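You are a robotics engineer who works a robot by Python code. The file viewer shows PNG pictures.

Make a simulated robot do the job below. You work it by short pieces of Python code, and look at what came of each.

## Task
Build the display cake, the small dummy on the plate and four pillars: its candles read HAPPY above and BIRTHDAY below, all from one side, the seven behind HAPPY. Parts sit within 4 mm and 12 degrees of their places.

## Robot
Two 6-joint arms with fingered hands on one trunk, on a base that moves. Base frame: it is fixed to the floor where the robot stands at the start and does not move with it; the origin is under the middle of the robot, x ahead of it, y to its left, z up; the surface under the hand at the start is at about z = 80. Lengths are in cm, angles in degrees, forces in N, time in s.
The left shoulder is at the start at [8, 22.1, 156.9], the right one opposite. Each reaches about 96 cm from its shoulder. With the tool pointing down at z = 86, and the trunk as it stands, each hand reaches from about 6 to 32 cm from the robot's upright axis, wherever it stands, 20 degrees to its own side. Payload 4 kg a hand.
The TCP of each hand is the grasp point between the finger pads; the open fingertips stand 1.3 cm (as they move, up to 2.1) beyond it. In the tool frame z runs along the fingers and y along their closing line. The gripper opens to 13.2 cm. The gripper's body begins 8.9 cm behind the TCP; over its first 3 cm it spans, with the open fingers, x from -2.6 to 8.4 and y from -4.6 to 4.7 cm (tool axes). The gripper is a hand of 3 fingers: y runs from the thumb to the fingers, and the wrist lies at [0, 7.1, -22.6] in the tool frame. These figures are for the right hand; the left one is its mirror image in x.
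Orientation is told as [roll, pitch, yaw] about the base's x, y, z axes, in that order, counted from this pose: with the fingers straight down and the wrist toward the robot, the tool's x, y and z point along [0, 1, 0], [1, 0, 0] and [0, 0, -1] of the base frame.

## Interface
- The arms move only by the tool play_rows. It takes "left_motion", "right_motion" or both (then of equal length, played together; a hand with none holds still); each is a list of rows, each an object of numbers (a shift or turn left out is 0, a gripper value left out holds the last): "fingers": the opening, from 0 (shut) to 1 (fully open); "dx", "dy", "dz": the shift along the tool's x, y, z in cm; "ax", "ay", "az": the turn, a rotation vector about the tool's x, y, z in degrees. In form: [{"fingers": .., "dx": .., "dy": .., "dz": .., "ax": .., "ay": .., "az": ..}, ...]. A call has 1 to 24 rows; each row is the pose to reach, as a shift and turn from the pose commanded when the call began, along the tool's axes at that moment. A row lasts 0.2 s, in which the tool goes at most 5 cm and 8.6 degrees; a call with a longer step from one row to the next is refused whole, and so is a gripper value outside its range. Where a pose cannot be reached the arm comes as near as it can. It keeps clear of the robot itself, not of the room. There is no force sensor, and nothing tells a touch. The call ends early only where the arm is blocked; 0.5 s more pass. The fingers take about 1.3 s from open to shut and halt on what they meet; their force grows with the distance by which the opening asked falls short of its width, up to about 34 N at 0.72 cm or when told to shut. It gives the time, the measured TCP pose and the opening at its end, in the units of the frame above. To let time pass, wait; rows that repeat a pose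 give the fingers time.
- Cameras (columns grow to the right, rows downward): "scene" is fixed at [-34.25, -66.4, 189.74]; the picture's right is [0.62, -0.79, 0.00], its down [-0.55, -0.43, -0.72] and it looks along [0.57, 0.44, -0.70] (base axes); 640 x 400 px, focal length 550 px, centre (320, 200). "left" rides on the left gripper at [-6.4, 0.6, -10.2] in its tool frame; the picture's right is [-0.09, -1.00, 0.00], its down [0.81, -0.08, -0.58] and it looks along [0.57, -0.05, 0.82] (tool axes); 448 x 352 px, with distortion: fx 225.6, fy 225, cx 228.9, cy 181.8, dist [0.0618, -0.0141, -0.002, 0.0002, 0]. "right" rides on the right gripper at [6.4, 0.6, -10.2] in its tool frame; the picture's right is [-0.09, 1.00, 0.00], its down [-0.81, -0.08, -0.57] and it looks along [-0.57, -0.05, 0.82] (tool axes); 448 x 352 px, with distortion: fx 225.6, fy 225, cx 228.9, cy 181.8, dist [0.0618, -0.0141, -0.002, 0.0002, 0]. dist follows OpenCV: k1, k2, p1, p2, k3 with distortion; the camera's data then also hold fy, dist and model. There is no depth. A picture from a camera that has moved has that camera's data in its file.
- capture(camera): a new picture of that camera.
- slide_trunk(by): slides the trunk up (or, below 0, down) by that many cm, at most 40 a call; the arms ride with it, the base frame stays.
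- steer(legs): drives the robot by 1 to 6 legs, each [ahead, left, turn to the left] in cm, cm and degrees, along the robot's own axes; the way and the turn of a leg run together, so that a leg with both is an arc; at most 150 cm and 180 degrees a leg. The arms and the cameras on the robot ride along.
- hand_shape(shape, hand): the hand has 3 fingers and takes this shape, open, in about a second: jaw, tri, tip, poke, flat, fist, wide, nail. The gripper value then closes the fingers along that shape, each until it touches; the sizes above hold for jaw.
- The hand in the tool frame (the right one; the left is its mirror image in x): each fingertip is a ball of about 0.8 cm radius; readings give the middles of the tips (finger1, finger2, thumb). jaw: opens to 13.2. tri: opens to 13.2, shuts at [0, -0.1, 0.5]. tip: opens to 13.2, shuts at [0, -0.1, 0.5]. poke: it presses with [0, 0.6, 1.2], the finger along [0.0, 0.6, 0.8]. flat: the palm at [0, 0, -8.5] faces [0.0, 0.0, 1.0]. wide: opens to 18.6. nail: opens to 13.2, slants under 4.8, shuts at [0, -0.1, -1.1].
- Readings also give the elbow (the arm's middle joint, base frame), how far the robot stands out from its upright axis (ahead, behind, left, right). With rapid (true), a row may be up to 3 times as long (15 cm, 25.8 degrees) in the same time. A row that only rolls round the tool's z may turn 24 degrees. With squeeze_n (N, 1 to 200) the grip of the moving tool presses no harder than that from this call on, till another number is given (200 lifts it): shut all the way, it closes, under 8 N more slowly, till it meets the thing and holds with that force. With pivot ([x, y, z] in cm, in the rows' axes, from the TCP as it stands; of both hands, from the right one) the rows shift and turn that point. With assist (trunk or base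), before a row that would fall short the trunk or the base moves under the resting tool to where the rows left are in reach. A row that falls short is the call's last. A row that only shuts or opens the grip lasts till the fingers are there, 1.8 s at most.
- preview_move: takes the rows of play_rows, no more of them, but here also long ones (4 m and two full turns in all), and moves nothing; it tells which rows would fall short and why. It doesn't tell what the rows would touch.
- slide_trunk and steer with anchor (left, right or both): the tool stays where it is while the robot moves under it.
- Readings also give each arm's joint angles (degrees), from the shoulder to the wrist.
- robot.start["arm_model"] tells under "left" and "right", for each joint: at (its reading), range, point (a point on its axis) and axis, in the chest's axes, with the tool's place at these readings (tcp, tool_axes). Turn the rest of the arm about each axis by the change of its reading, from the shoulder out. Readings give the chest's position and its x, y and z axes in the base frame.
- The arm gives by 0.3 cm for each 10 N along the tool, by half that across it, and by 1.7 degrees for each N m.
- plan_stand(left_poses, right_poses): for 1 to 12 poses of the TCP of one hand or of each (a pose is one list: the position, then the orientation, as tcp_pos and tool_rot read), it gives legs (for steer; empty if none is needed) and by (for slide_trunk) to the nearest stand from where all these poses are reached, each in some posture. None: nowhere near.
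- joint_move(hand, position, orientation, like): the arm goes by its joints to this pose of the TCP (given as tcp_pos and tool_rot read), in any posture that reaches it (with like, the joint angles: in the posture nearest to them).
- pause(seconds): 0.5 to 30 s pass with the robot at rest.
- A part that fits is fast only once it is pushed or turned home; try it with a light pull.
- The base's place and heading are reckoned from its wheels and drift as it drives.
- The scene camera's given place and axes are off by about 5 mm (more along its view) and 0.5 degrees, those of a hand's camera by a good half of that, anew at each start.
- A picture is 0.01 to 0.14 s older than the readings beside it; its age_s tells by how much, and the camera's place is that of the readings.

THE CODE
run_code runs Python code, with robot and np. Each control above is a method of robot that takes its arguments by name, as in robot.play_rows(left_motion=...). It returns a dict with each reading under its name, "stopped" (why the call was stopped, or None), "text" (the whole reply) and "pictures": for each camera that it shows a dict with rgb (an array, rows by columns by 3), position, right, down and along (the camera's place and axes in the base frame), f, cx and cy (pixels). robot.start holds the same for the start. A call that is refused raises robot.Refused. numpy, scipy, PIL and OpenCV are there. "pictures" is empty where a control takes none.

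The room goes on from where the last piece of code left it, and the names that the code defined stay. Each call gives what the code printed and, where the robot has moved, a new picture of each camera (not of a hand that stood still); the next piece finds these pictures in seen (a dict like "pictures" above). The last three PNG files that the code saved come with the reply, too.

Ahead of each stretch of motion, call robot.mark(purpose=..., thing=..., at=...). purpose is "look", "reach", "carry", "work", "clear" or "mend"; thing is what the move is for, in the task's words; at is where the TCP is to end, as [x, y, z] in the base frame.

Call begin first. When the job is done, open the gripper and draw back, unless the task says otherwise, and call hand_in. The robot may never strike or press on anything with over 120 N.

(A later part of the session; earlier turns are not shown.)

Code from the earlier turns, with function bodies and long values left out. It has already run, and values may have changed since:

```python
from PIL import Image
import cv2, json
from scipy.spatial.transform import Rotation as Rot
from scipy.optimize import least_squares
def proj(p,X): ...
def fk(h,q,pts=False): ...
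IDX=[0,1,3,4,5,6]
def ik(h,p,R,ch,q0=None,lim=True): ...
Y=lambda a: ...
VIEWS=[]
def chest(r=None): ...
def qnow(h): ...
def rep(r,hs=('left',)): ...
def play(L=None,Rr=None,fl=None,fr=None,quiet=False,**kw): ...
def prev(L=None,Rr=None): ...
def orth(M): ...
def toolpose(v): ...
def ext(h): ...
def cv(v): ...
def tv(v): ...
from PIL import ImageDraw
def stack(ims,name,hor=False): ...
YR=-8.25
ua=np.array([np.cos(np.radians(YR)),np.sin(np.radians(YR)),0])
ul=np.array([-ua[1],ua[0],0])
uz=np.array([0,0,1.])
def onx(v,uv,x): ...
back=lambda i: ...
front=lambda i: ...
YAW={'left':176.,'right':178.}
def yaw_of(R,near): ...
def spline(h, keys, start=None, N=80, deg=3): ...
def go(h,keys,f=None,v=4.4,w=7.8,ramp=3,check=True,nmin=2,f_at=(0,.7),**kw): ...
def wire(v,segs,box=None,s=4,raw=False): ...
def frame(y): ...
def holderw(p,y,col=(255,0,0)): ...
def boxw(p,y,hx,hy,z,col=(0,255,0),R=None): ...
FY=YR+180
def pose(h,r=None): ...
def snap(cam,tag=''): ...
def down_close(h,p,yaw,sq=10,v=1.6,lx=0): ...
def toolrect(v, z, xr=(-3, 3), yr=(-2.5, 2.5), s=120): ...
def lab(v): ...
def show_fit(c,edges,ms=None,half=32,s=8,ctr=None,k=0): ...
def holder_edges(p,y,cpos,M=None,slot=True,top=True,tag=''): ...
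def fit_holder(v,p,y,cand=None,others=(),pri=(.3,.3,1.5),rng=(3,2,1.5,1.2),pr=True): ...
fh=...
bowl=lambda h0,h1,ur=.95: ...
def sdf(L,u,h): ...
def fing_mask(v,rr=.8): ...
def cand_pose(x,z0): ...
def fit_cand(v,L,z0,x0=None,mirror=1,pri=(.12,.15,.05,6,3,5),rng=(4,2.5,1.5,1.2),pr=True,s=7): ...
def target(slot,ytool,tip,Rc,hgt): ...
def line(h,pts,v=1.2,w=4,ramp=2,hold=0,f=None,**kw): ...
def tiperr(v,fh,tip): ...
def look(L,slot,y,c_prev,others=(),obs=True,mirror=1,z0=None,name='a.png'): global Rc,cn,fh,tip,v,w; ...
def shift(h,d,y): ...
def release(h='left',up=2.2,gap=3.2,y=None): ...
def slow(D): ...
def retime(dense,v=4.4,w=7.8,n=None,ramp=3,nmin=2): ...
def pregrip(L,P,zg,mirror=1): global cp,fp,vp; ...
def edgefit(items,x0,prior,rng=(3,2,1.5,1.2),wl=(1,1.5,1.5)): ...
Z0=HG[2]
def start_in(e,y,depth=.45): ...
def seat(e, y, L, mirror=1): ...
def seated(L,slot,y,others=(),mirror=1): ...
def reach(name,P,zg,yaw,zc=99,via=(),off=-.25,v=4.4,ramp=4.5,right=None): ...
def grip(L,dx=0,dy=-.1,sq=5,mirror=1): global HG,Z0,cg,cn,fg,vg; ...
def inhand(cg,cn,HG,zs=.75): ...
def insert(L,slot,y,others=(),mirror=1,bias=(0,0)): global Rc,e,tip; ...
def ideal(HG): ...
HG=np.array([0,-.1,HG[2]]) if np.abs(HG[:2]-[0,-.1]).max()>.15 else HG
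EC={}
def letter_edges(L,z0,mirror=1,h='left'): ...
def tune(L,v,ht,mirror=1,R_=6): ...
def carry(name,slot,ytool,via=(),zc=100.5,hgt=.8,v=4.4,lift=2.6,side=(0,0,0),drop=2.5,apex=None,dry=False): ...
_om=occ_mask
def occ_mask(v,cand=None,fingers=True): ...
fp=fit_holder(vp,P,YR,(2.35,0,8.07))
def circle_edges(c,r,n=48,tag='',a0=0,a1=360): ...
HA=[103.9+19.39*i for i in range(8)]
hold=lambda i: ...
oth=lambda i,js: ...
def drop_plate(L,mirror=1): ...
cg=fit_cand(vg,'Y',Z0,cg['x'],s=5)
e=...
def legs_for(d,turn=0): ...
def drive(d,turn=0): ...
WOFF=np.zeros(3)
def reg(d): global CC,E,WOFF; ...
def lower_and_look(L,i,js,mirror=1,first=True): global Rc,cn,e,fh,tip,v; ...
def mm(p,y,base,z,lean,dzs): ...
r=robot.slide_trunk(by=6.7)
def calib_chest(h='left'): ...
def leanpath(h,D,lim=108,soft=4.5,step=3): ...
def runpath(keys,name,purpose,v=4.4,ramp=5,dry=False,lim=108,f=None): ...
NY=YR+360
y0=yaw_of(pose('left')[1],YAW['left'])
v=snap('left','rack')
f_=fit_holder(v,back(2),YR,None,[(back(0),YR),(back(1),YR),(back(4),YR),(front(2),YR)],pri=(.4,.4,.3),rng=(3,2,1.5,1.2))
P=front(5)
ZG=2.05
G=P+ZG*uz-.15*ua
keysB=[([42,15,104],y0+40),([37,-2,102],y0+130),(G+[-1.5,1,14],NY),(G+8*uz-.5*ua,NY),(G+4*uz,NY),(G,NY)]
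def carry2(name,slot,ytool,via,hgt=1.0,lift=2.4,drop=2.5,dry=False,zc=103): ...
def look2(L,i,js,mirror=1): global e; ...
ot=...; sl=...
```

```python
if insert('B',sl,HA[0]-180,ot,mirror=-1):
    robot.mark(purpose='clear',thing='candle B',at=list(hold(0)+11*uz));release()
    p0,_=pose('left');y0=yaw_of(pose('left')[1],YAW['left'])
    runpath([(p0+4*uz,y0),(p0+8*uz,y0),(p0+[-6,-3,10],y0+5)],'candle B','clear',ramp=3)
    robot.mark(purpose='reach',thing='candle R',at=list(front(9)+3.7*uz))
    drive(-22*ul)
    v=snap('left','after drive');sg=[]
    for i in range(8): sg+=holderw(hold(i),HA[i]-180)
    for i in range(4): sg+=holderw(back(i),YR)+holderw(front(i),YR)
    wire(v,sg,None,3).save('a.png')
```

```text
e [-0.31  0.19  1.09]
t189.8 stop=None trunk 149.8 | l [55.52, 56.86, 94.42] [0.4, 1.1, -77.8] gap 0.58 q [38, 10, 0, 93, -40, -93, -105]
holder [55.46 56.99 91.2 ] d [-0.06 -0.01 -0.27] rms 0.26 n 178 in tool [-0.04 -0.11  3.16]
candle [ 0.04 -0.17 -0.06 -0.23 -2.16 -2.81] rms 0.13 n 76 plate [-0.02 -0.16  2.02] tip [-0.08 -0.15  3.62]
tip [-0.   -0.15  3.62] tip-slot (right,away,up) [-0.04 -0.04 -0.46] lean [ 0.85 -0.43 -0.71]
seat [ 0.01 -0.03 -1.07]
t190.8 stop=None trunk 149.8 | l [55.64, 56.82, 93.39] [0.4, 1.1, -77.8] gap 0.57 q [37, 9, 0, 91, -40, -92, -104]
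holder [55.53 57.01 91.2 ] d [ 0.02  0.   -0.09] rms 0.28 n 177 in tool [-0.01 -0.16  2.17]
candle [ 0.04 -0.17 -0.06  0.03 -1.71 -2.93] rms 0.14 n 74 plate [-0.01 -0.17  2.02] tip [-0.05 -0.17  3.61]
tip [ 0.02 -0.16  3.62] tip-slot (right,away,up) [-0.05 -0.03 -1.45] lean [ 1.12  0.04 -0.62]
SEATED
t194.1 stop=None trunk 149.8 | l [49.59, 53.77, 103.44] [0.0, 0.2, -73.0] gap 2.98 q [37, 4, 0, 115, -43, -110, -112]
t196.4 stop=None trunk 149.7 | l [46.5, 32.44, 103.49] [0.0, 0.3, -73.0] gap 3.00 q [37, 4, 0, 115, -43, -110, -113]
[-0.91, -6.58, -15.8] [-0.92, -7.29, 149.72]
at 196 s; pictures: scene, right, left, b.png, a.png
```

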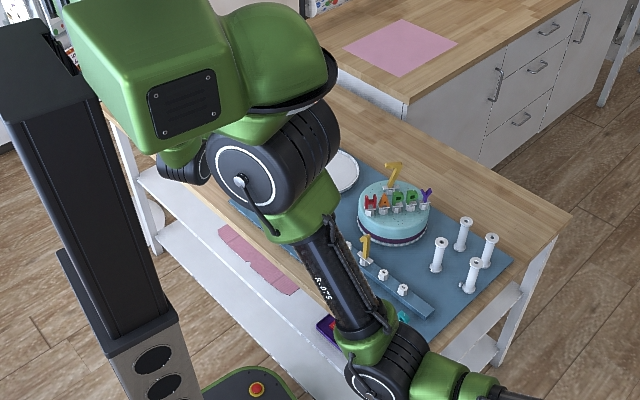

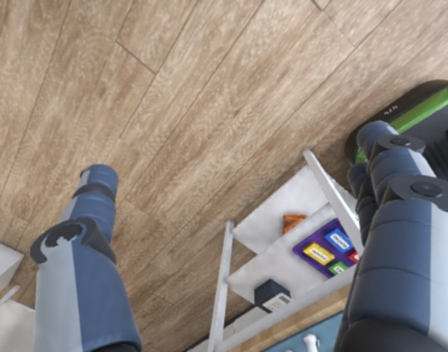

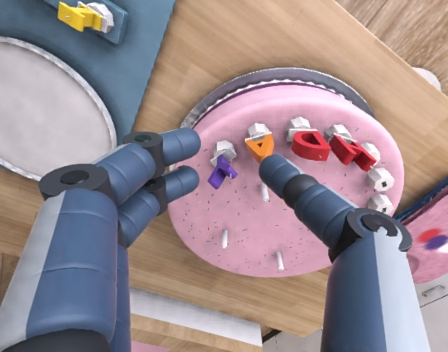

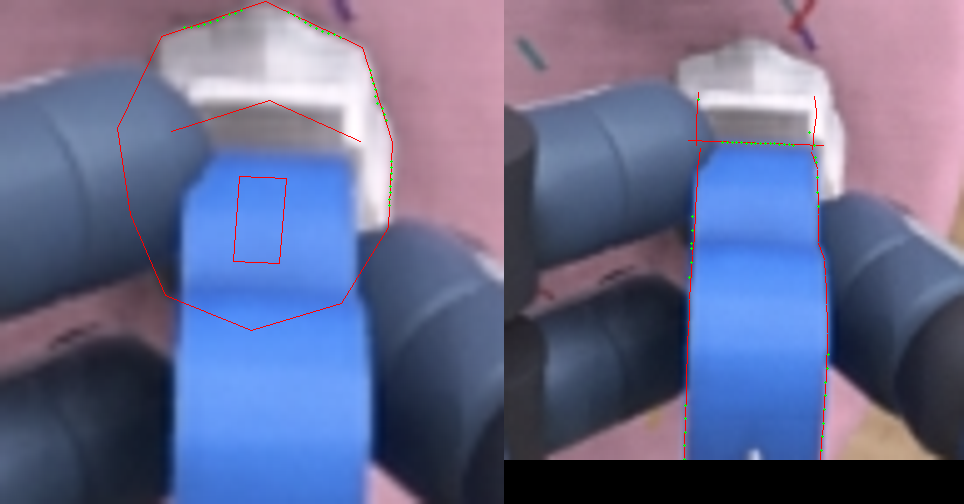

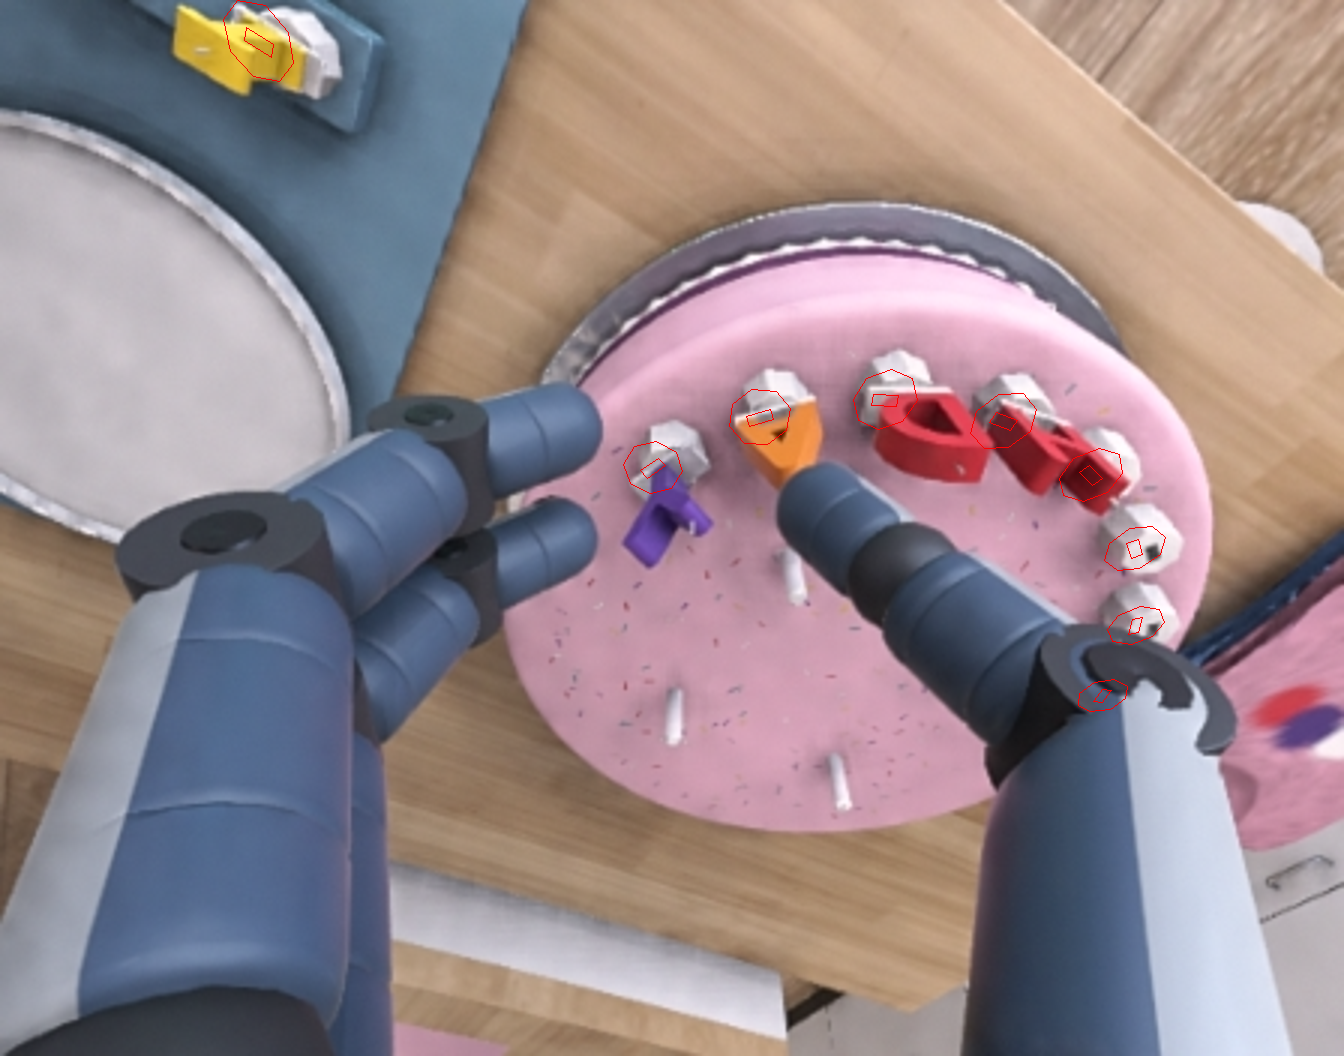

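```python
d0=np.array([0,.45,0])
f_=fit_holder(v,hold(2)+d0,HA[2]-180,None,[(hold(j)+d0,HA[j]-180) for j in(1,4,5,6,7)]+[(back(0)+d0,YR)],pri=(.4,.4,.3),rng=(3,2,1.5,1.2))
stack([f_['im']],'c.png');dd=f_['p']-hold(2);reg(dd);v['woff']=WOFF.copy();vplate=v
P=front(9);ZG=3.65;G=P+ZG*uz-.1*ua;p0,_=pose('left');y0=yaw_of(pose('left')[1],YAW['left'])
if runpath([([42,15,104],y0+25),([34,-15,102],NY),(G+[-1,3,13],NY),(G+7*uz,NY),(G+3.5*uz,NY),(G,NY)],'candle R','reach'):
    pregrip('R',P,ZG,mirror=-1);tune('R',vp,fp['t'],-1);drop_plate('R',-1)
```

```text
holder [48.38 52.92 91.2 ] d [-0.16  0.24  0.2 ] rms 0.27 n 347 in tool [  7.83 -19.02  12.31]
map offset [-0.06  0.43  0.  ]
t203.5 stop=None trunk 149.7 | l [30.24, -37.09, 86.13] [-0.2, 0.0, -8.4] gap 3.00 q [-48, 32, 0, 46, 33, -101, 55]
holder [ 30.34 -37.13  82.34] d [ 0.   -0.13 -0.1 ] rms 0.18 n 41 in tool [-0.06  0.2   3.72]
candle [-0.07  0.22 -0.02 -0.06 -1.74  0.04] rms 0.27 n 106 plate [-0.17  0.22  3.7 ] tip [-0.22  0.22  5.3 ]
 edge u-1.29 h0.50 du -0.07 g 18.5; edge u-1.07 h2.51 du -0.12 g 4.6; edge u1.20 h4.30 du 0.12 g 13.7;
at 204 s; pictures: scene, left, c.png, a.png
```

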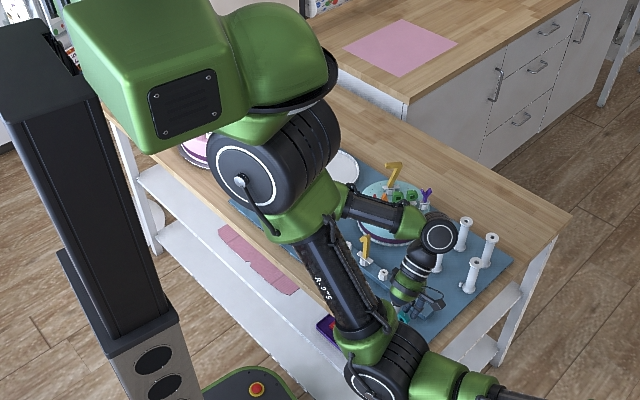

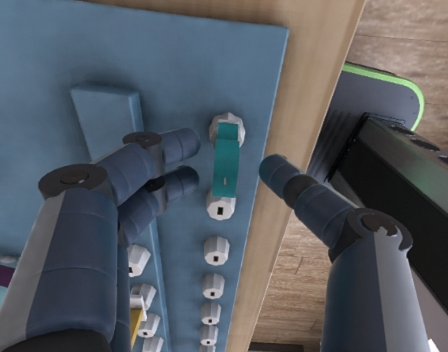

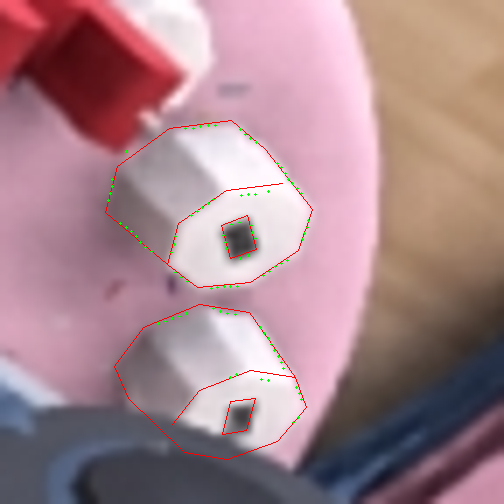

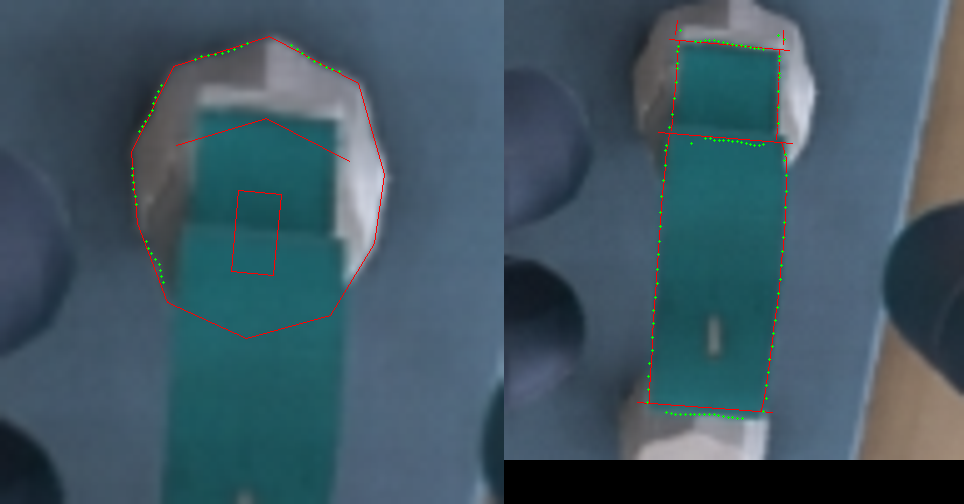

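```python
EC[('R',-1)]=[e_ for e_ in EC[('R',-1)] if not(e_[3][0]=='c' and 2<-e_[0][2]<3)]
if grip('R',mirror=-1,dy=-.1):
    if carry2('candle R',hold(2),HA[2]+180,[([33,-10,103],NY-5),([40,30,105],HA[2]+185)],zc=104,drop=2.2):
        sl,ot=look2('R',2,[3],-1)
```

```text
t205.7 stop=None trunk 149.7 | l [30.48, -37.02, 85.94] [-0.3, 0.0, -8.3] gap 0.56 q [-48, 32, 0, 45, 33, -100, 55]
holder [ 30.4  -37.11  82.34] d [0.06 0.02 0.1 ] rms 0.16 n 39 in tool [-0.06 -0.06  3.55]
candle [-0.1  -0.06 -0.    0.04  0.84 -0.96] rms 0.18 n 63 plate [-0.05 -0.07  3.55] tip [-0.03 -0.07  5.15]
[[-1.26, 1.21, 0.55], [1.26, 1.22, 0.6], [-0.02, -1.22, 0.37]]
t214.5 stop=None trunk 149.6 | l [48.55, 52.91, 97.6] [0.0, 0.0, -38.1] gap 0.46 q [58, 27, 0, 72, -41, -104, -88]
first [-0.   -0.22  0.  ]
holder [48.38 52.7  91.2 ] d [ 0.   -0.    0.09] rms 0.23 n 165 in tool [-0.25 -0.03  6.36]
candle [-0.15 -0.04 -0.   -0.16  0.98 -0.25] rms 0.18 n 60 plate [-0.1  -0.03  3.55] tip [-0.07 -0.03  5.15]
tip [-0.1  -0.03  5.1 ] tip-slot (right,away,up) [-0.14  0.    1.26] lean [-0.21  0.23  0.63]
at 214 s; pictures: scene, left, b.png, a.png
```

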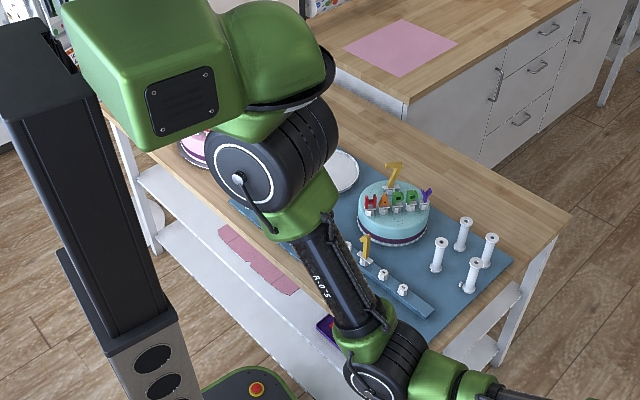

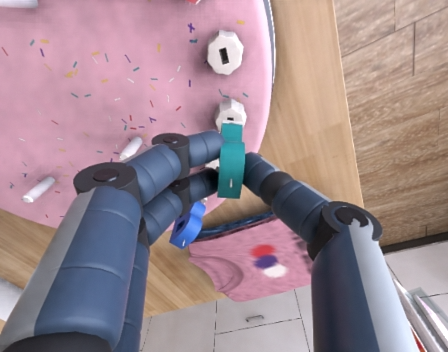

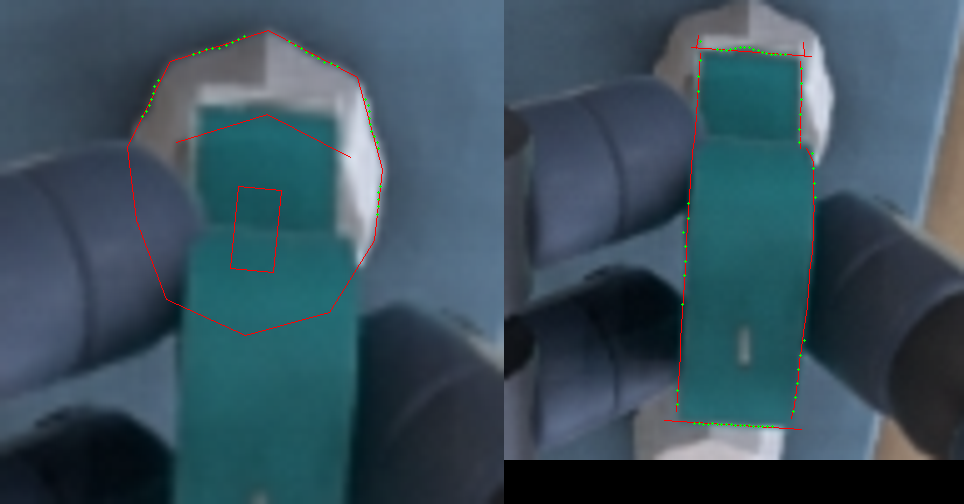

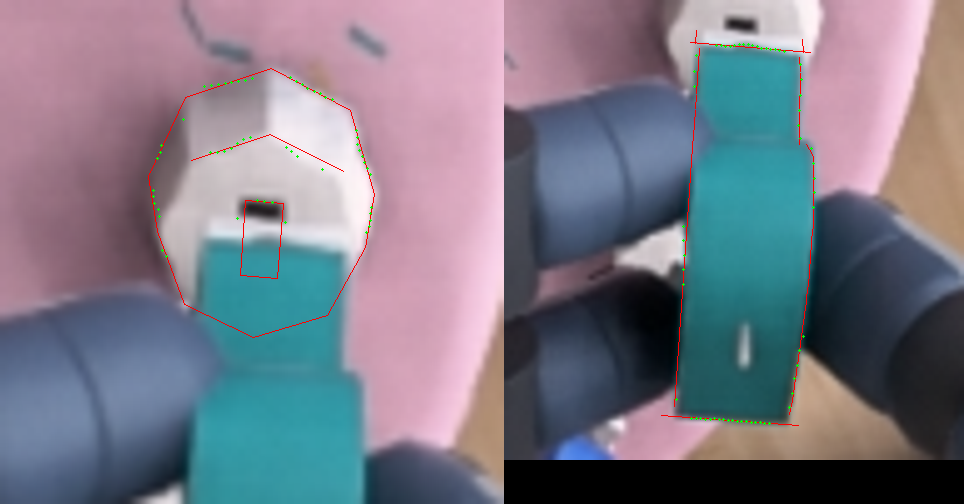

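```python
reg([0,-.15])
if insert('R',sl,HA[2]-180,ot,mirror=-1):
    robot.mark(purpose='clear',thing='candle R',at=list(hold(2)+11*uz));release()
    P=front(0);ZG=4.52;G=P+ZG*uz-.15*ua;p0,_=pose('left');y0=yaw_of(pose('left')[1],YAW['left']);FY2=FY+360
    keys=[(p0+3.5*uz,y0),(p0+[0,0,8],y0),([48,42,106],y0+60),([45,28,104],y0+160),(G+[0,2,13],FY2),(G+7*uz,FY2),(G+3.5*uz,FY2),(G,FY2)]
    if runpath(keys,'candle T','reach'):
        pregrip('T',P,ZG);tune('T',vp,fp['t']);drop_plate('T')
```

```text
map offset [-0.06  0.28  0.  ]
e [-0.14  0.    1.26]
t216.4 stop=None trunk 149.6 | l [48.44, 52.86, 96.14] [0.0, 0.0, -38.1] gap 0.46 q [58, 27, 0, 70, -40, -102, -87]
holder [48.42 52.76 91.2 ] d [ 0.04  0.06 -0.3 ] rms 0.24 n 161 in tool [-0.06  0.04  4.81]
candle [-0.16 -0.04 -0.01 -0.32  1.18 -0.11] rms 0.17 n 62 plate [-0.09 -0.02  3.54] tip [-0.06 -0.01  5.14]
tip [-0.09 -0.01  5.1 ] tip-slot (right,away,up) [ 0.03 -0.05 -0.29] lean [-0.31  0.37  0.38]
seat [-0.02  0.02 -1.24]
t217.5 stop=None trunk 149.7 | l [48.55, 52.77, 94.84] [0.1, 0.0, -38.1] gap 0.51 q [58, 27, 0, 68, -40, -101, -85]
holder [48.39 52.74 91.2 ] d [ 0.01  0.04 -0.15] rms 0.28 n 165 in tool [-0.12 -0.02  3.64]
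candle [-0.14 -0.03 -0.02  0.14  0.67  0.15] rms 0.17 n 60 plate [-0.1  -0.04  3.54] tip [-0.08 -0.04  5.14]
tip [-0.11 -0.04  5.09] tip-slot (right,away,up) [-0.01 -0.02 -1.45] lean [ 0.18 -0.01  0.68]
SEATED
left hand would fall short: row 20, 21, 22, 23, 24 (row 20: joint 5 at its end (1 is at the shoulder); short by 3.1 cm and 324.0 degrees; the last pose is in reach with the trunk moved by -20.0 cm; with assist the robot looks for a place from which the rows are in reach)
left fingertips at the last 
41
code52:25: RuntimeWarning: invalid value encountered in arccos
  print(t[:300]);print(len(X));print(np.array([np.r_[p,np.degrees(np.arccos(-R[2,2]))] for p,R in X[::2]]));print(Q[::6][:,IDX].round(0));return None
[[ 48.58  53.02  95.1    0.  ]
 [ 48.57  52.87  98.52    nan]
 [ 48.47  50.87 102.35   7.9 ]
 [ 48.29  48.02 103.88  21.19]
 [ 48.06  45.39 104.61  31.79]
 [ 47.85  43.41 104.94  39.39]
 [ 47.65  41.92 105.08  44.31]
 [ 47.48  40.71 105.14  46.86]
 [ 47.3   39.63 105.15  47.22]
 [ 47.12  38.59 105.13  45.64]
 [ 46.91  37.5  105.08  42.07]
 [ 46.65  36.24 104.97  36.44]
 [ 46.26  34.64 104.79  29.08]
 [ 45.65  32.46 104.44  20.04]
 [ 44.56  29.48 103.76   9.06]
 [ 42.93  26.28 102.73   0.2 ]
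 [ 41.36  23.88 101.61   0.  ]
 [ 39.45  21.25  99.71   0.  ]
 [ 38.2   18.38  93.7    0.  ]
 [ 38.2   18.1   88.57   0.  ]
 [ 38.2   18.1   86.86   0.  ]]
[[  57.   28.   67.  -40. -101.  -85.]
 [  57.   28.   75.  -41. -109.  -89.]
 [  54.   20.   94.  -42. -112.  -79.]
 [  51.    3.  116.  -29. -112.  -43.]
 [  60.   -5.  125.   33. -112.   49.]
 [  57.   -3.  123.   47. -112.  102.]
 [  49.  -14.  131.   35.  -94.  127.]
 [  42.  -25.  133.   24.  -76.  143.]
 [  37.  -28.  129.   20.  -67.  148.]
 [  36.  -28.  124.   20.  -61.  147.]
 [  36.  -28.  116.   22.  -54.  144.]]
at 219 s; pictures: scene, left, b.png
```

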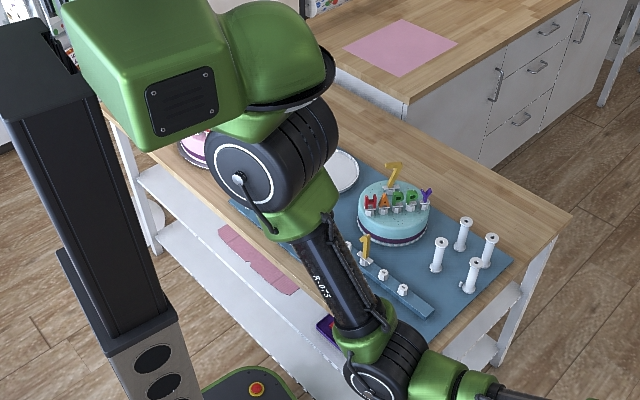

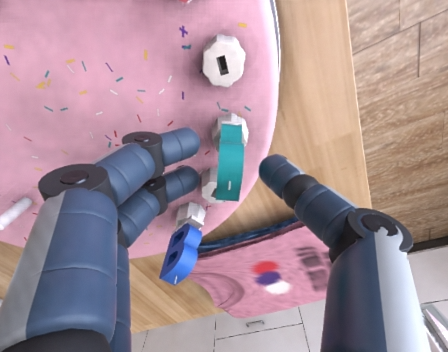

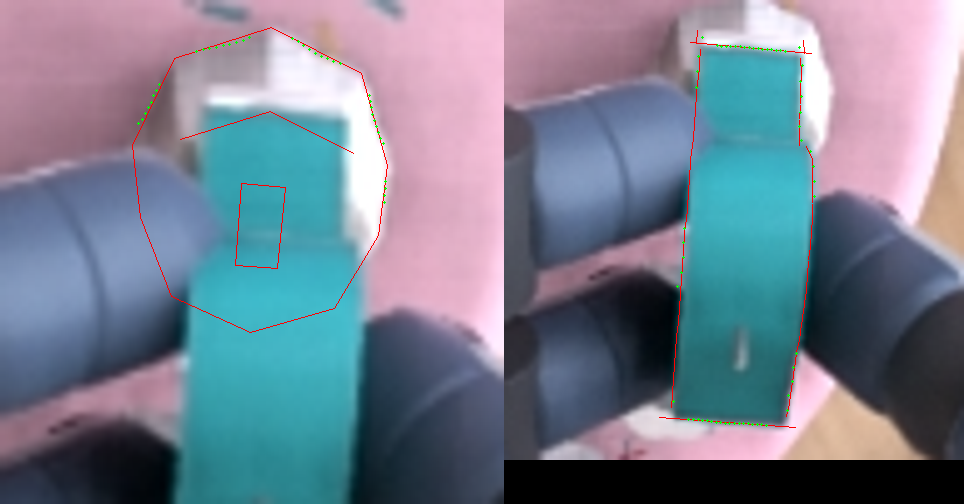

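```python
def rows_of(h,poses,fing=None,start=None):
    p0,R0_=start or pose(h);out=[];pv=np.zeros(3)
    for i,(p,R) in enumerate(poses):
        d=R0_.T@(p-p0);rv=np.degrees(Rot.from_matrix(R0_.T@R).as_rotvec());n_=np.linalg.norm(rv)
        if n_>90:
            alt=rv*(1-360/n_)
            if np.linalg.norm(alt-pv)<np.linalg.norm(rv-pv): rv=alt
        pv=rv
        row=dict(dx=d[0],dy=d[1],dz=d[2],ax=rv[0],ay=rv[1],az=rv[2])
        if fing is not None:
            f=fing[i] if np.ndim(fing) else fing
            if f is not None: row['fingers']=float(np.clip(f/13.2,0,1))
        out.append({k:round(float(v),4) for k,v in row.items()})
    return out
if runpath(keys,'candle T','reach'):
    pregrip('T',P,ZG);tune('T',vp,fp['t']);drop_plate('T')
```

```text
left hand would fall short: row 21, 22, 23, 24 (row 21: the arm would meet the robot's body; short by 2.1 cm and 6.0 degrees; the last pose is in reach with the trunk moved by -20.0 cm; with assist the robot looks for a place from which the rows are in reach)
left fingertips at the last pose, as now
41
[[ 48.58  53.02  95.1    0.  ]
 [ 48.57  52.87  98.52    nan]
 [ 48.47  50.87 102.35   7.9 ]
 [ 48.29  48.02 103.88  21.19]
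 [ 48.06  45.39 104.61  31.79]
 [ 47.85  43.41 104.94  39.39]
 [ 47.65  41.92 105.08  44.31]
 [ 47.48  40.71 105.14  46.86]
 [ 47.3   39.63 105.15  47.22]
 [ 47.12  38.59 105.13  45.64]
 [ 46.91  37.5  105.08  42.07]
 [ 46.65  36.24 104.97  36.44]
 [ 46.26  34.64 104.79  29.08]
 [ 45.65  32.46 104.44  20.04]
 [ 44.56  29.48 103.76   9.06]
 [ 42.93  26.28 102.73   0.2 ]
 [ 41.36  23.88 101.61   0.  ]
 [ 39.45  21.25  99.71   0.  ]
 [ 38.2   18.38  93.7    0.  ]
 [ 38.2   18.1   88.57   0.  ]
 [ 38.2   18.1   86.86   0.  ]]
[[  57.   28.   67.  -40. -101.  -85.]
 [  57.   28.   75.  -41. -109.  -89.]
 [  54.   20.   94.  -42. -112.  -79.]
 [  51.    3.  116.  -29. -112.  -43.]
 [  60.   -5.  125.   33. -112.   49.]
 [  57.   -3.  123.   47. -112.  102.]
 [  49.  -14.  131.   35.  -94.  127.]
 [  42.  -25.  133.   24.  -76.  143.]
 [  37.  -28.  129.   20.  -67.  148.]
 [  36.  -28.  124.   20.  -61.  147.]
 [  36.  -28.  116.   22.  -54.  144.]]
at 219 s; pictures: scene
```

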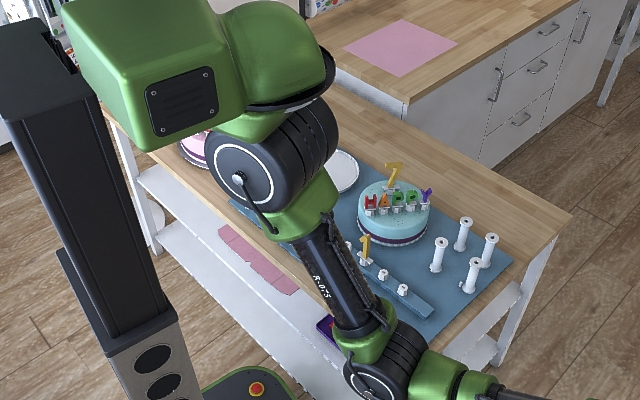

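```python
P=back(0);ZG=4.52;G=P+ZG*uz-.1*ua
keys=[(p0+3.5*uz,y0),(p0+[0,0,8],y0),([50,42,106],y0+60),([49,28,104],y0+160),(G+[1,2,12],FY2),(G+7*uz,FY2),(G+3.5*uz,FY2),(G,FY2)]
if runpath(keys,'candle I','reach'):
    pregrip('I',P,ZG);tune('I',vp,fp['t']);drop_plate('I')
```

```text
t228.6 stop=None trunk 149.7 | l [45.57, 16.8, 88.48] [-0.3, 0.1, 171.6] gap 3.03 q [28, -18, 0, 111, 16, -56, 154]
holder [45.85 16.88 83.94] d [ 0.08 -0.12  0.04] rms 0.18 n 38 in tool [-0.15 -0.29  4.5 ]
candle [-0.13 -0.29 -0.02  0.13 -0.91  0.17] rms 0.21 n 105 plate [-0.19 -0.3   4.48] tip [-0.22 -0.3   6.08]
 edge u-1.35 h0.04 du 0.04 g 10.4; edge u-0.94 h0.62 du -0.03 g 39.4; edge u-0.94 h3.96 du 0.02 g 10.7; edge u0.84 h4.31 du 0.02 g 29.3;
at 229 s; pictures: scene, left, a.png
```

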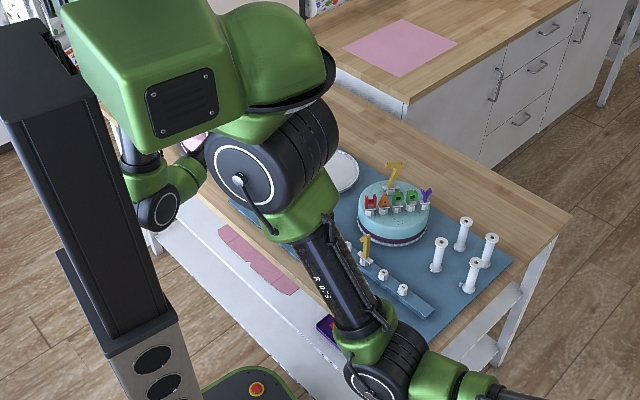

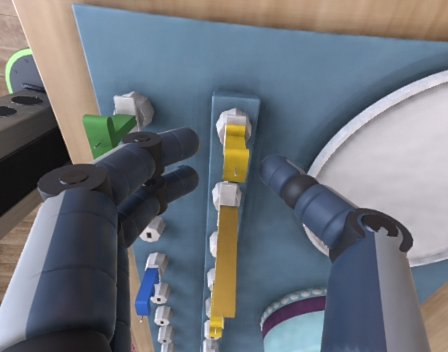

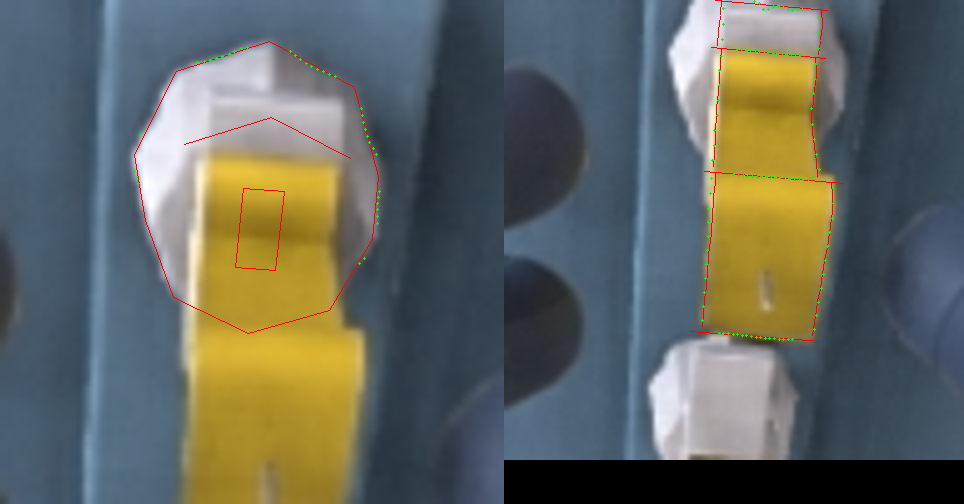

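```python
if grip('I',dy=-.08):
    if carry2('candle I',hold(1),HA[1]+360,[([49,30,106.5],FY2-15),([52,47,106.5],HA[1]+365)],zc=106,drop=2.3,hgt=1.2):
        sl,ot=look2('I',1,[])
```

```text
t230.5 stop=None trunk 149.7 | l [45.84, 17.01, 88.32] [-0.3, 0.2, 171.6] gap 0.70 q [29, -18, 0, 111, 16, -56, 154]
holder [45.77 17.05 83.94] d [-0.08  0.17  0.19] rms 0.17 n 32 in tool [-0.04 -0.02  4.37]
candle [-0.04 -0.02  0.    0.06  0.38  0.76] rms 0.18 n 72 plate [-0.01 -0.02  4.37] tip [-0.   -0.02  5.97]
[[-1.2, 1.28, 0.53], [1.14, 1.13, 0.47], [0.03, -1.26, 0.4]]
t235.4 stop=None trunk 149.8 | l [51.67, 55.81, 98.27] [0.1, 0.0, 124.0] gap 0.51 q [71, 38, 0, 56, 39, -106, 76]
first [0.03 0.   0.  ]
holder [51.57 55.72 91.2 ] d [-0.   -0.    0.15] rms 0.14 n 53 in tool [ 0.06 -0.01  7.06]
candle [-0.12  0.15  0.   -0.24  0.76  2.54] rms 0.35 n 38 plate [-0.07  0.17  4.37] tip [-0.05  0.18  5.97]
tip [-0.09  0.18  5.92] tip-slot (right,away,up) [-0.15 -0.19  1.14] lean [-0.17  0.56  1.37]
at 235 s; pictures: scene, left, b.png, a.png
```

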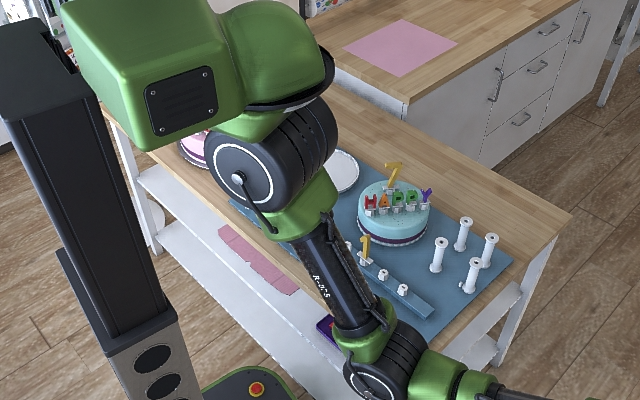

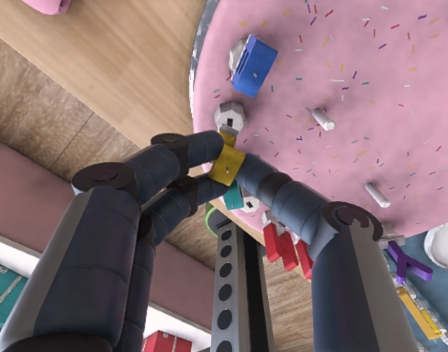

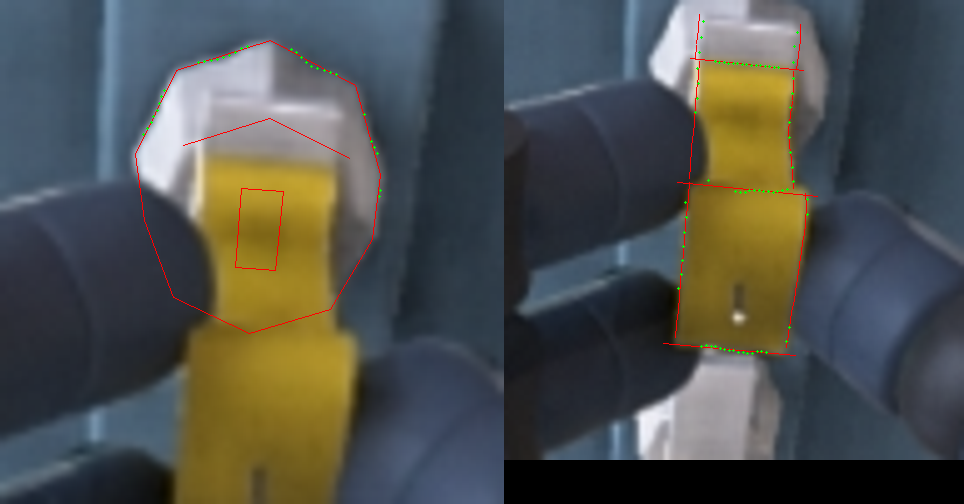

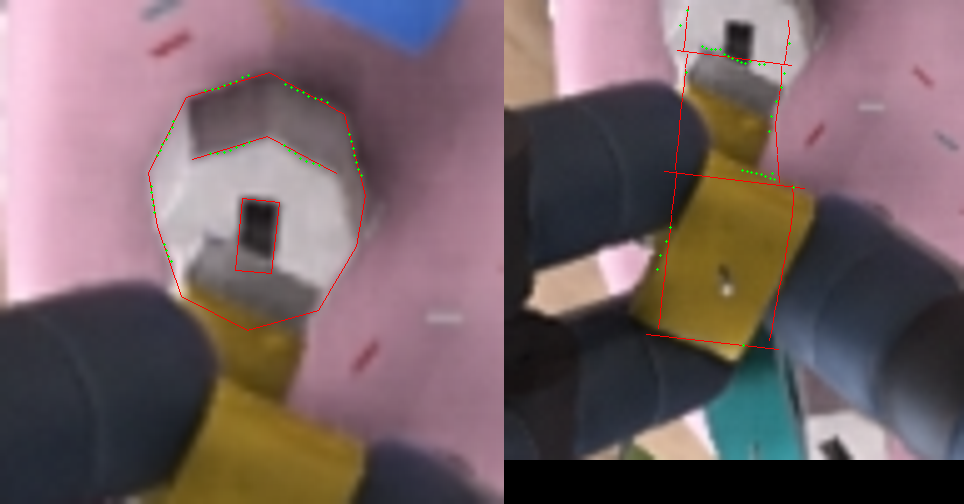

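```python
vI=v;print(v['tips'])
im=wire(v,[],(195,105,265,200),14);d=ImageDraw.Draw(im,'RGBA')
for x in range(195,265,5): d.line([((x-195+.5)*14,0),((x-195+.5)*14,im.height)],fill=(0,255,255,50));d.text(((x-195+.5)*14+2,2),str(x),fill=(255,0,0))
for y_ in range(105,200,5): d.line([(0,(y_-105+.5)*14),(im.width,(y_-105+.5)*14)],fill=(0,255,255,50));d.text((2,(y_-105+.5)*14+2),str(y_),fill=(255,0,0))
g_=np.clip((np.array(im)/255.)**.7*255,0,255).astype(np.uint8);Image.fromarray(g_).save('b.png')
c2_=fit_cand(v,'I',Z0,[-.1,.1,0,0,8,22],pri=(.3,.3,.15,8,8,10),rng=(4,3,2,1.5,1.2),s=9);c2_['im'].save('a.png')
```

```text
[[-1.19  1.13  0.57]
 [ 1.19  0.65  0.52]
 [ 0.03 -1.12  0.32]]
candle [-0.24  0.21 -0.03 -2.43 12.86 21.13] rms 0.18 n 57 plate [0.58 0.53 4.23] tip [0.92 0.66 5.79]
at 235 s; pictures: b.png, a.png
```

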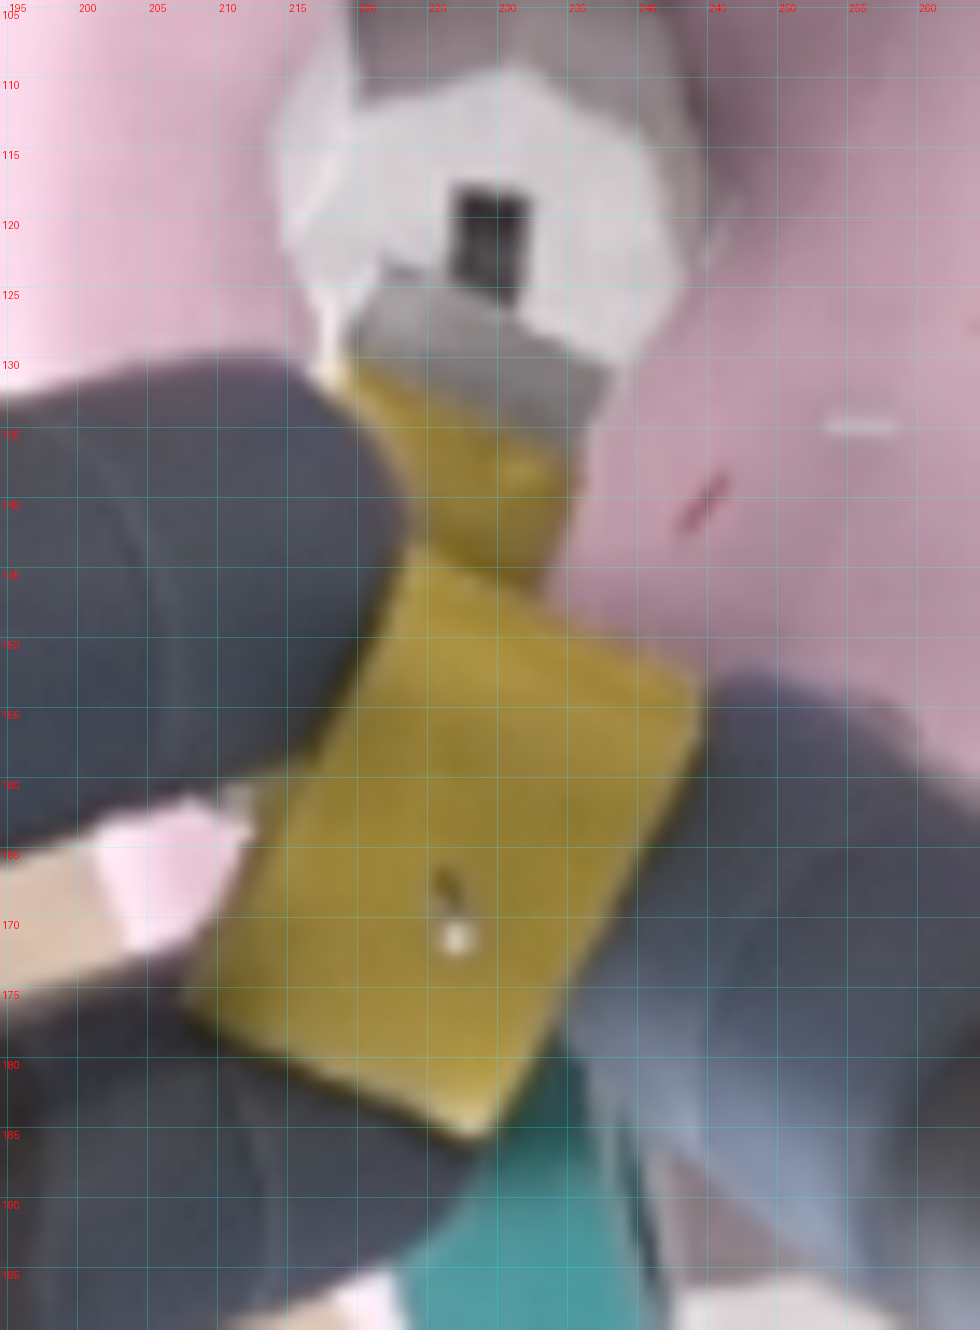

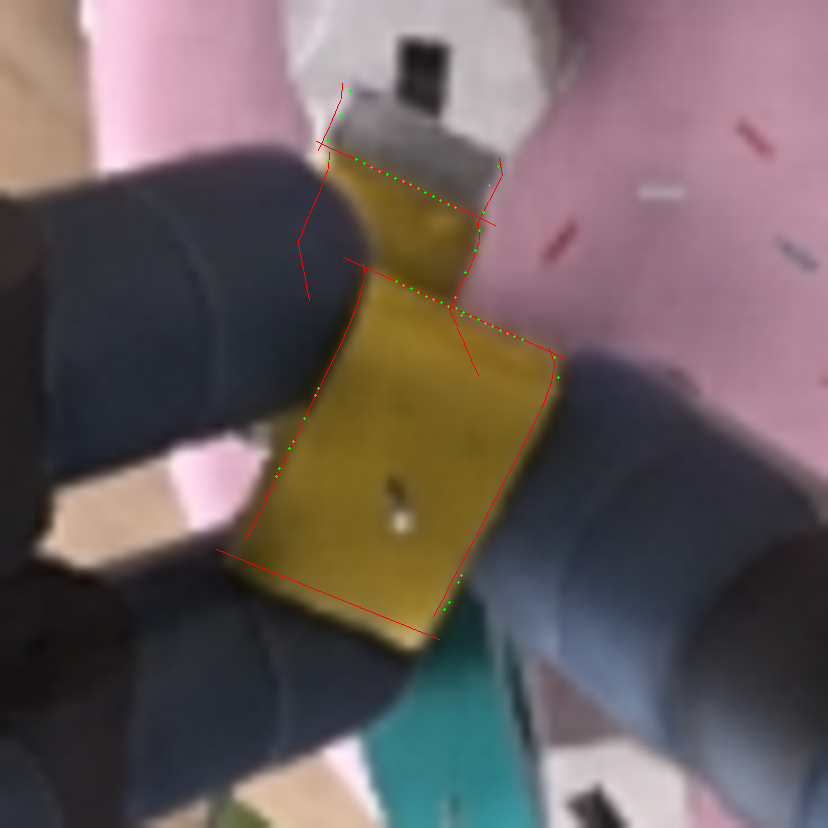

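```python
G14=lambda x,y:np.array([x/14-.5+195,y/14-.5+105])
t_=tv(vI);Eg=[e_ for e_ in EC[('I',1)]];cr=[e_ for e_ in Eg if e_[3][0]=='c'];print([(e_[0].round(2)) for e_ in cr])
def sil(x,c2,r,side):
    o,Rm=cand_pose(x,Z0);cam=Rm.T@(t_['position']-o);d=np.array([c2[0]-cam[0],-c2[1]-cam[2]]);L_=np.linalg.norm(d);d/=L_;n=np.array([d[1],-d[0]])*side
    q=np.array([c2[0],-c2[1]])+r*(n*np.sqrt(1-(r/L_)**2)-d*r/L_);return q
def corners(x,hw=.6):
    o,Rm=cand_pose(x,Z0);a=sil(x,(-.58,4.05),.35,-1);b=sil(x,(.62,4.05),.35,1);c=sil(x,(-.63,.7),.35,-1)
    Pp=[[a[0],hw,a[1]],[a[0],-hw,a[1]],[b[0],hw,b[1]],[b[0],-hw,b[1]],[c[0],hw,c[1]],[c[0],-hw,c[1]],[-1.33,.65,-.38],[-1.33,-.65,-.38]]
    return o+np.array(Pp)@Rm.T
obsI=np.array([G14(410,545),G14(708,685),G14(186,1005),G14(482,1142),G14(338,350),G14(574,462),G14(378,258),G14(620,372)])
r_=least_squares(lambda x:np.r_[(proj(t_,corners(x))-obsI).ravel()/.5,x[:3]/[.4,.4,.5]],c2_['x']);xI=r_.x
o,Rm=cand_pose(xI,Z0);print(xI,(r_.fun[:16]*.5).round(1),'tip',o+Rm@[0,0,1.55]);J=r_.jac;Cv=np.linalg.inv(J.T@J)
Jt=np.array([((lambda a:a[0]+a[1]@[0,0,1.55])(cand_pose(xI+1e-3*np.eye(6)[k],Z0))-(o+Rm@[0,0,1.55]))/1e-3 for k in range(6)]).T
print(np.sqrt(np.diag(Cv)),np.sqrt(np.diag(Jt@Cv@Jt.T)))
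# distances of the fingertips from the candle in its own frame
for tp in vI['tips']: q=Rm.T@(tp-o);print(q[0].round(2),q[1].round(2),(-q[2]).round(2),sdf('I',np.array(q[0]),np.array(-q[2]))[0].round(2))
```

```text
[array([-0.97, -0.72, -0.62]), array([-0.92, -0.72, -3.96]), array([ 0.86, -0.72, -4.31])]
[-0.39  0.18 -0.36 -3.52 12.34 22.4 ] [ 0.1  0.  -0.1  0.   0.2  0.5 -0.3 -0.6  0.6 -0.4  0.5 -0.1 -0.9 -0.2 -0.1  0.7] tip [0.69 0.73 5.42]
[0.06 0.01 0.1  0.37 0.44 0.65] [0.04 0.03 0.1 ]
-0.48 1.17 3.51 0.13
1.5 -0.18 3.14 0.93
-0.16 -1.37 3.74 -0.19
at 235 s; pictures: none, as the robot has not moved
```

```python
def inhand(cg,cn,HG,zs=None):
    zs=zs or (.75 if abs(cn['x'][5])<8 else 1)
    tipx=HG[0]+cn['tip'][0]-cg['tip'][0]
    tipy=.2*(HG[1]+cn['tip'][1]-cg['tip'][1])+.8*cn['tip'][1]
    tipz=HG[2]+1.55+np.clip(cn['tip'][2]-cg['tip'][2],-.8,.4)
    rv=np.array([cn['x'][3],cn['x'][4]-cg['x'][4],cn['x'][5]*zs])
    return np.array([tipx,tipy,tipz]),Rot.from_rotvec(np.radians(rv)).as_matrix()
_fm=fing_mask
def fing_mask(v,rr=.8):
    if TW:
        w=dict(v);w['tips']=v['tips'][:1];return _fm(w,.75)
    return _fm(v,rr)
TW=True
cn=fit_cand(vI,'I',Z0,xI,pri=(.1,.1,.1,3,3,3),rng=(1.5,1.2))
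tip,Rc=inhand(cg,cn,HG);print(tip,tiperr(vI,fh,tip))
T=target(fh['p'],HA[1],tip,Rc,1.1);p0,R0c=pose('left');tipw=p0+R0c@tip;tipT=T[0]+T[1]@tip
rv=Rot.from_matrix(R0c.T@T[1]).as_rotvec();D=[]
for u in np.linspace(0,1,20):
    R=R0c@Rot.from_rotvec(u*rv).as_matrix();D.append((tipw+(tipT-tipw)*u-R@tip,R))
X=retime(D,v=1.5,w=6,ramp=1.5);t=prev(L=X)['text'];print(len(X),t[:200])
if t.startswith('every'):
    robot.mark(purpose='mend',thing='candle I',at=list(T[0]-2.6*uz));play(L=X)
    e=look('I',sl,HA[1]-180,cn,[],obs=False)
```

```text
candle [-0.43  0.24 -0.47 -2.54 12.76 21.93] rms 0.17 n 88 plate [0.38 0.57 3.79] tip [0.72 0.7  5.35]
[0.68 0.7  5.3 ] [ 0.61 -0.71  1.76]
6 every row is in reach
left fingertips at the last pose, as now bent (base frame): [[51.3, 56.9, 97.3], [50.4, 54.7, 96.9], [52.4, 54.6, 97.5]]
t237.1 stop=None trunk 149.8 | l [51.43, 55.11, 97.68] [-11.5, 4.7, 144.6] gap 0.51 q [73, 24, 0, 76, 45, -90, 88]
holder [51.54 55.6  91.2 ] d [-0.04 -0.12 -0.07] rms 0.13 n 12 in tool [0.85 0.74 6.37]
candle [-0.43  0.21 -0.49 -3.83 13.81 23.06] rms 0.20 n 88 plate [0.42 0.65 3.76] tip [0.78 0.83 5.31]
tip [0.74 0.83 5.26] tip-slot (right,away,up) [ 0.17 -0.12  1.1 ] lean [-1.24  1.45  1.12]
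at 237 s; pictures: scene, left, a.png
```

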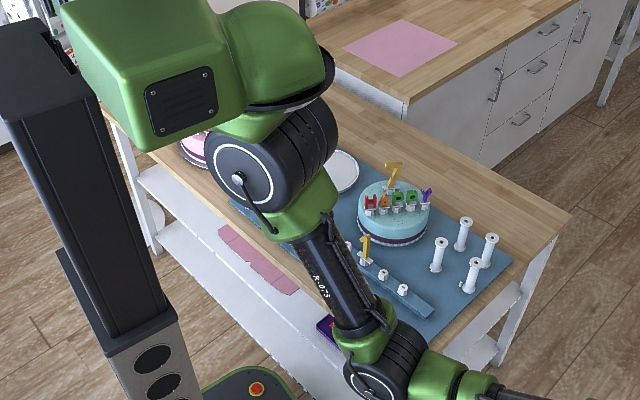

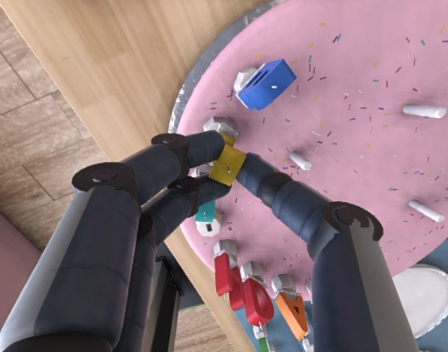

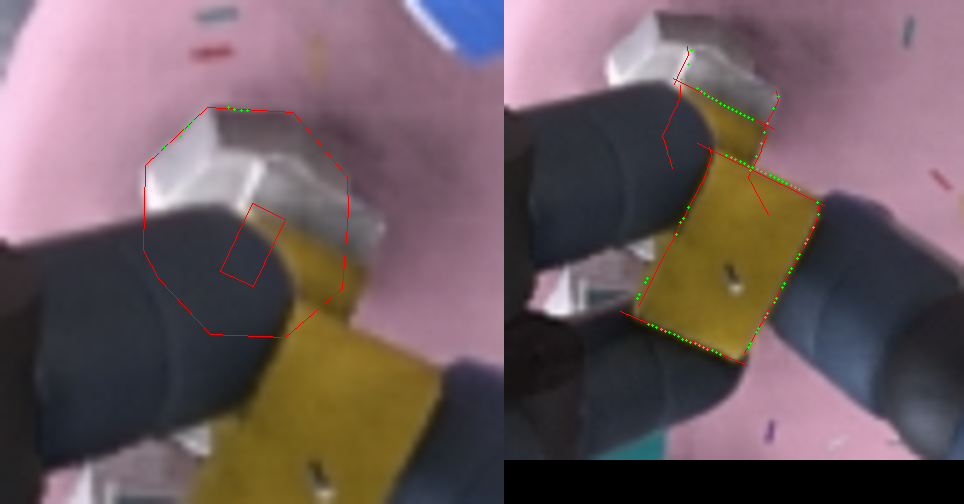

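```python
_om2=occ_mask
def occ_mask(v,cand=None,fingers=True):
    if TW and cand:
        m=_om(v,None,True);w=dict(v);w['tips']=v['tips'][:1];o,Rm=cand_pose(cn['x'],Z0)
        for B_ in([(x,y,z) for x in(-1.42,1.42) for y in(-.72,.72) for z in(0,-.45)],[(x,y,z) for x in(-1,1) for y in(-.68,.68) for z in(-.4,-4.45)]):
            cv2.fillConvexPoly(m,cv2.convexHull(proj(tv(v),o+np.array(B_)@Rm.T).round().astype(np.int32)),1)
        return m
    return _om2(v,cand,fingers)
ot=[(sl+hold(j)-hold(1),HA[j]-180) for j in(0,3)]
fa=fit_holder(v,sl,HA[1]-180,(1.45,0,4),[],pri=(.3,.3,.3),rng=(2,1.5,1.2));fb=fit_holder(v,sl,HA[1]-180,(1.45,0,4),ot,pri=(.3,.3,.3),rng=(2,1.5,1.2))
print(tiperr(v,fa,tip),tiperr(v,fb,tip))
c_=cv(v);stack([fa['im'],show_fit(c_,holder_edges(ot[0][0]+fb['p']-sl,ot[0][1],c_['position']),half=36,s=7),show_fit(c_,holder_edges(ot[1][0]+fb['p']-sl,ot[1][1],c_['position']),half=36,s=7)],'a.png',True)
```

```text
holder [51.54 55.6  91.2 ] d [-0.03 -0.12  0.  ] rms 0.12 n 25 in tool [0.84 0.73 6.37]
holder [51.54 55.61 91.2 ] d [-0.04 -0.11 -0.1 ] rms 0.28 n 158 in tool [0.84 0.74 6.37]
[ 0.17 -0.13  1.1 ] [ 0.17 -0.12  1.1 ]
at 237 s; pictures: a.png
```

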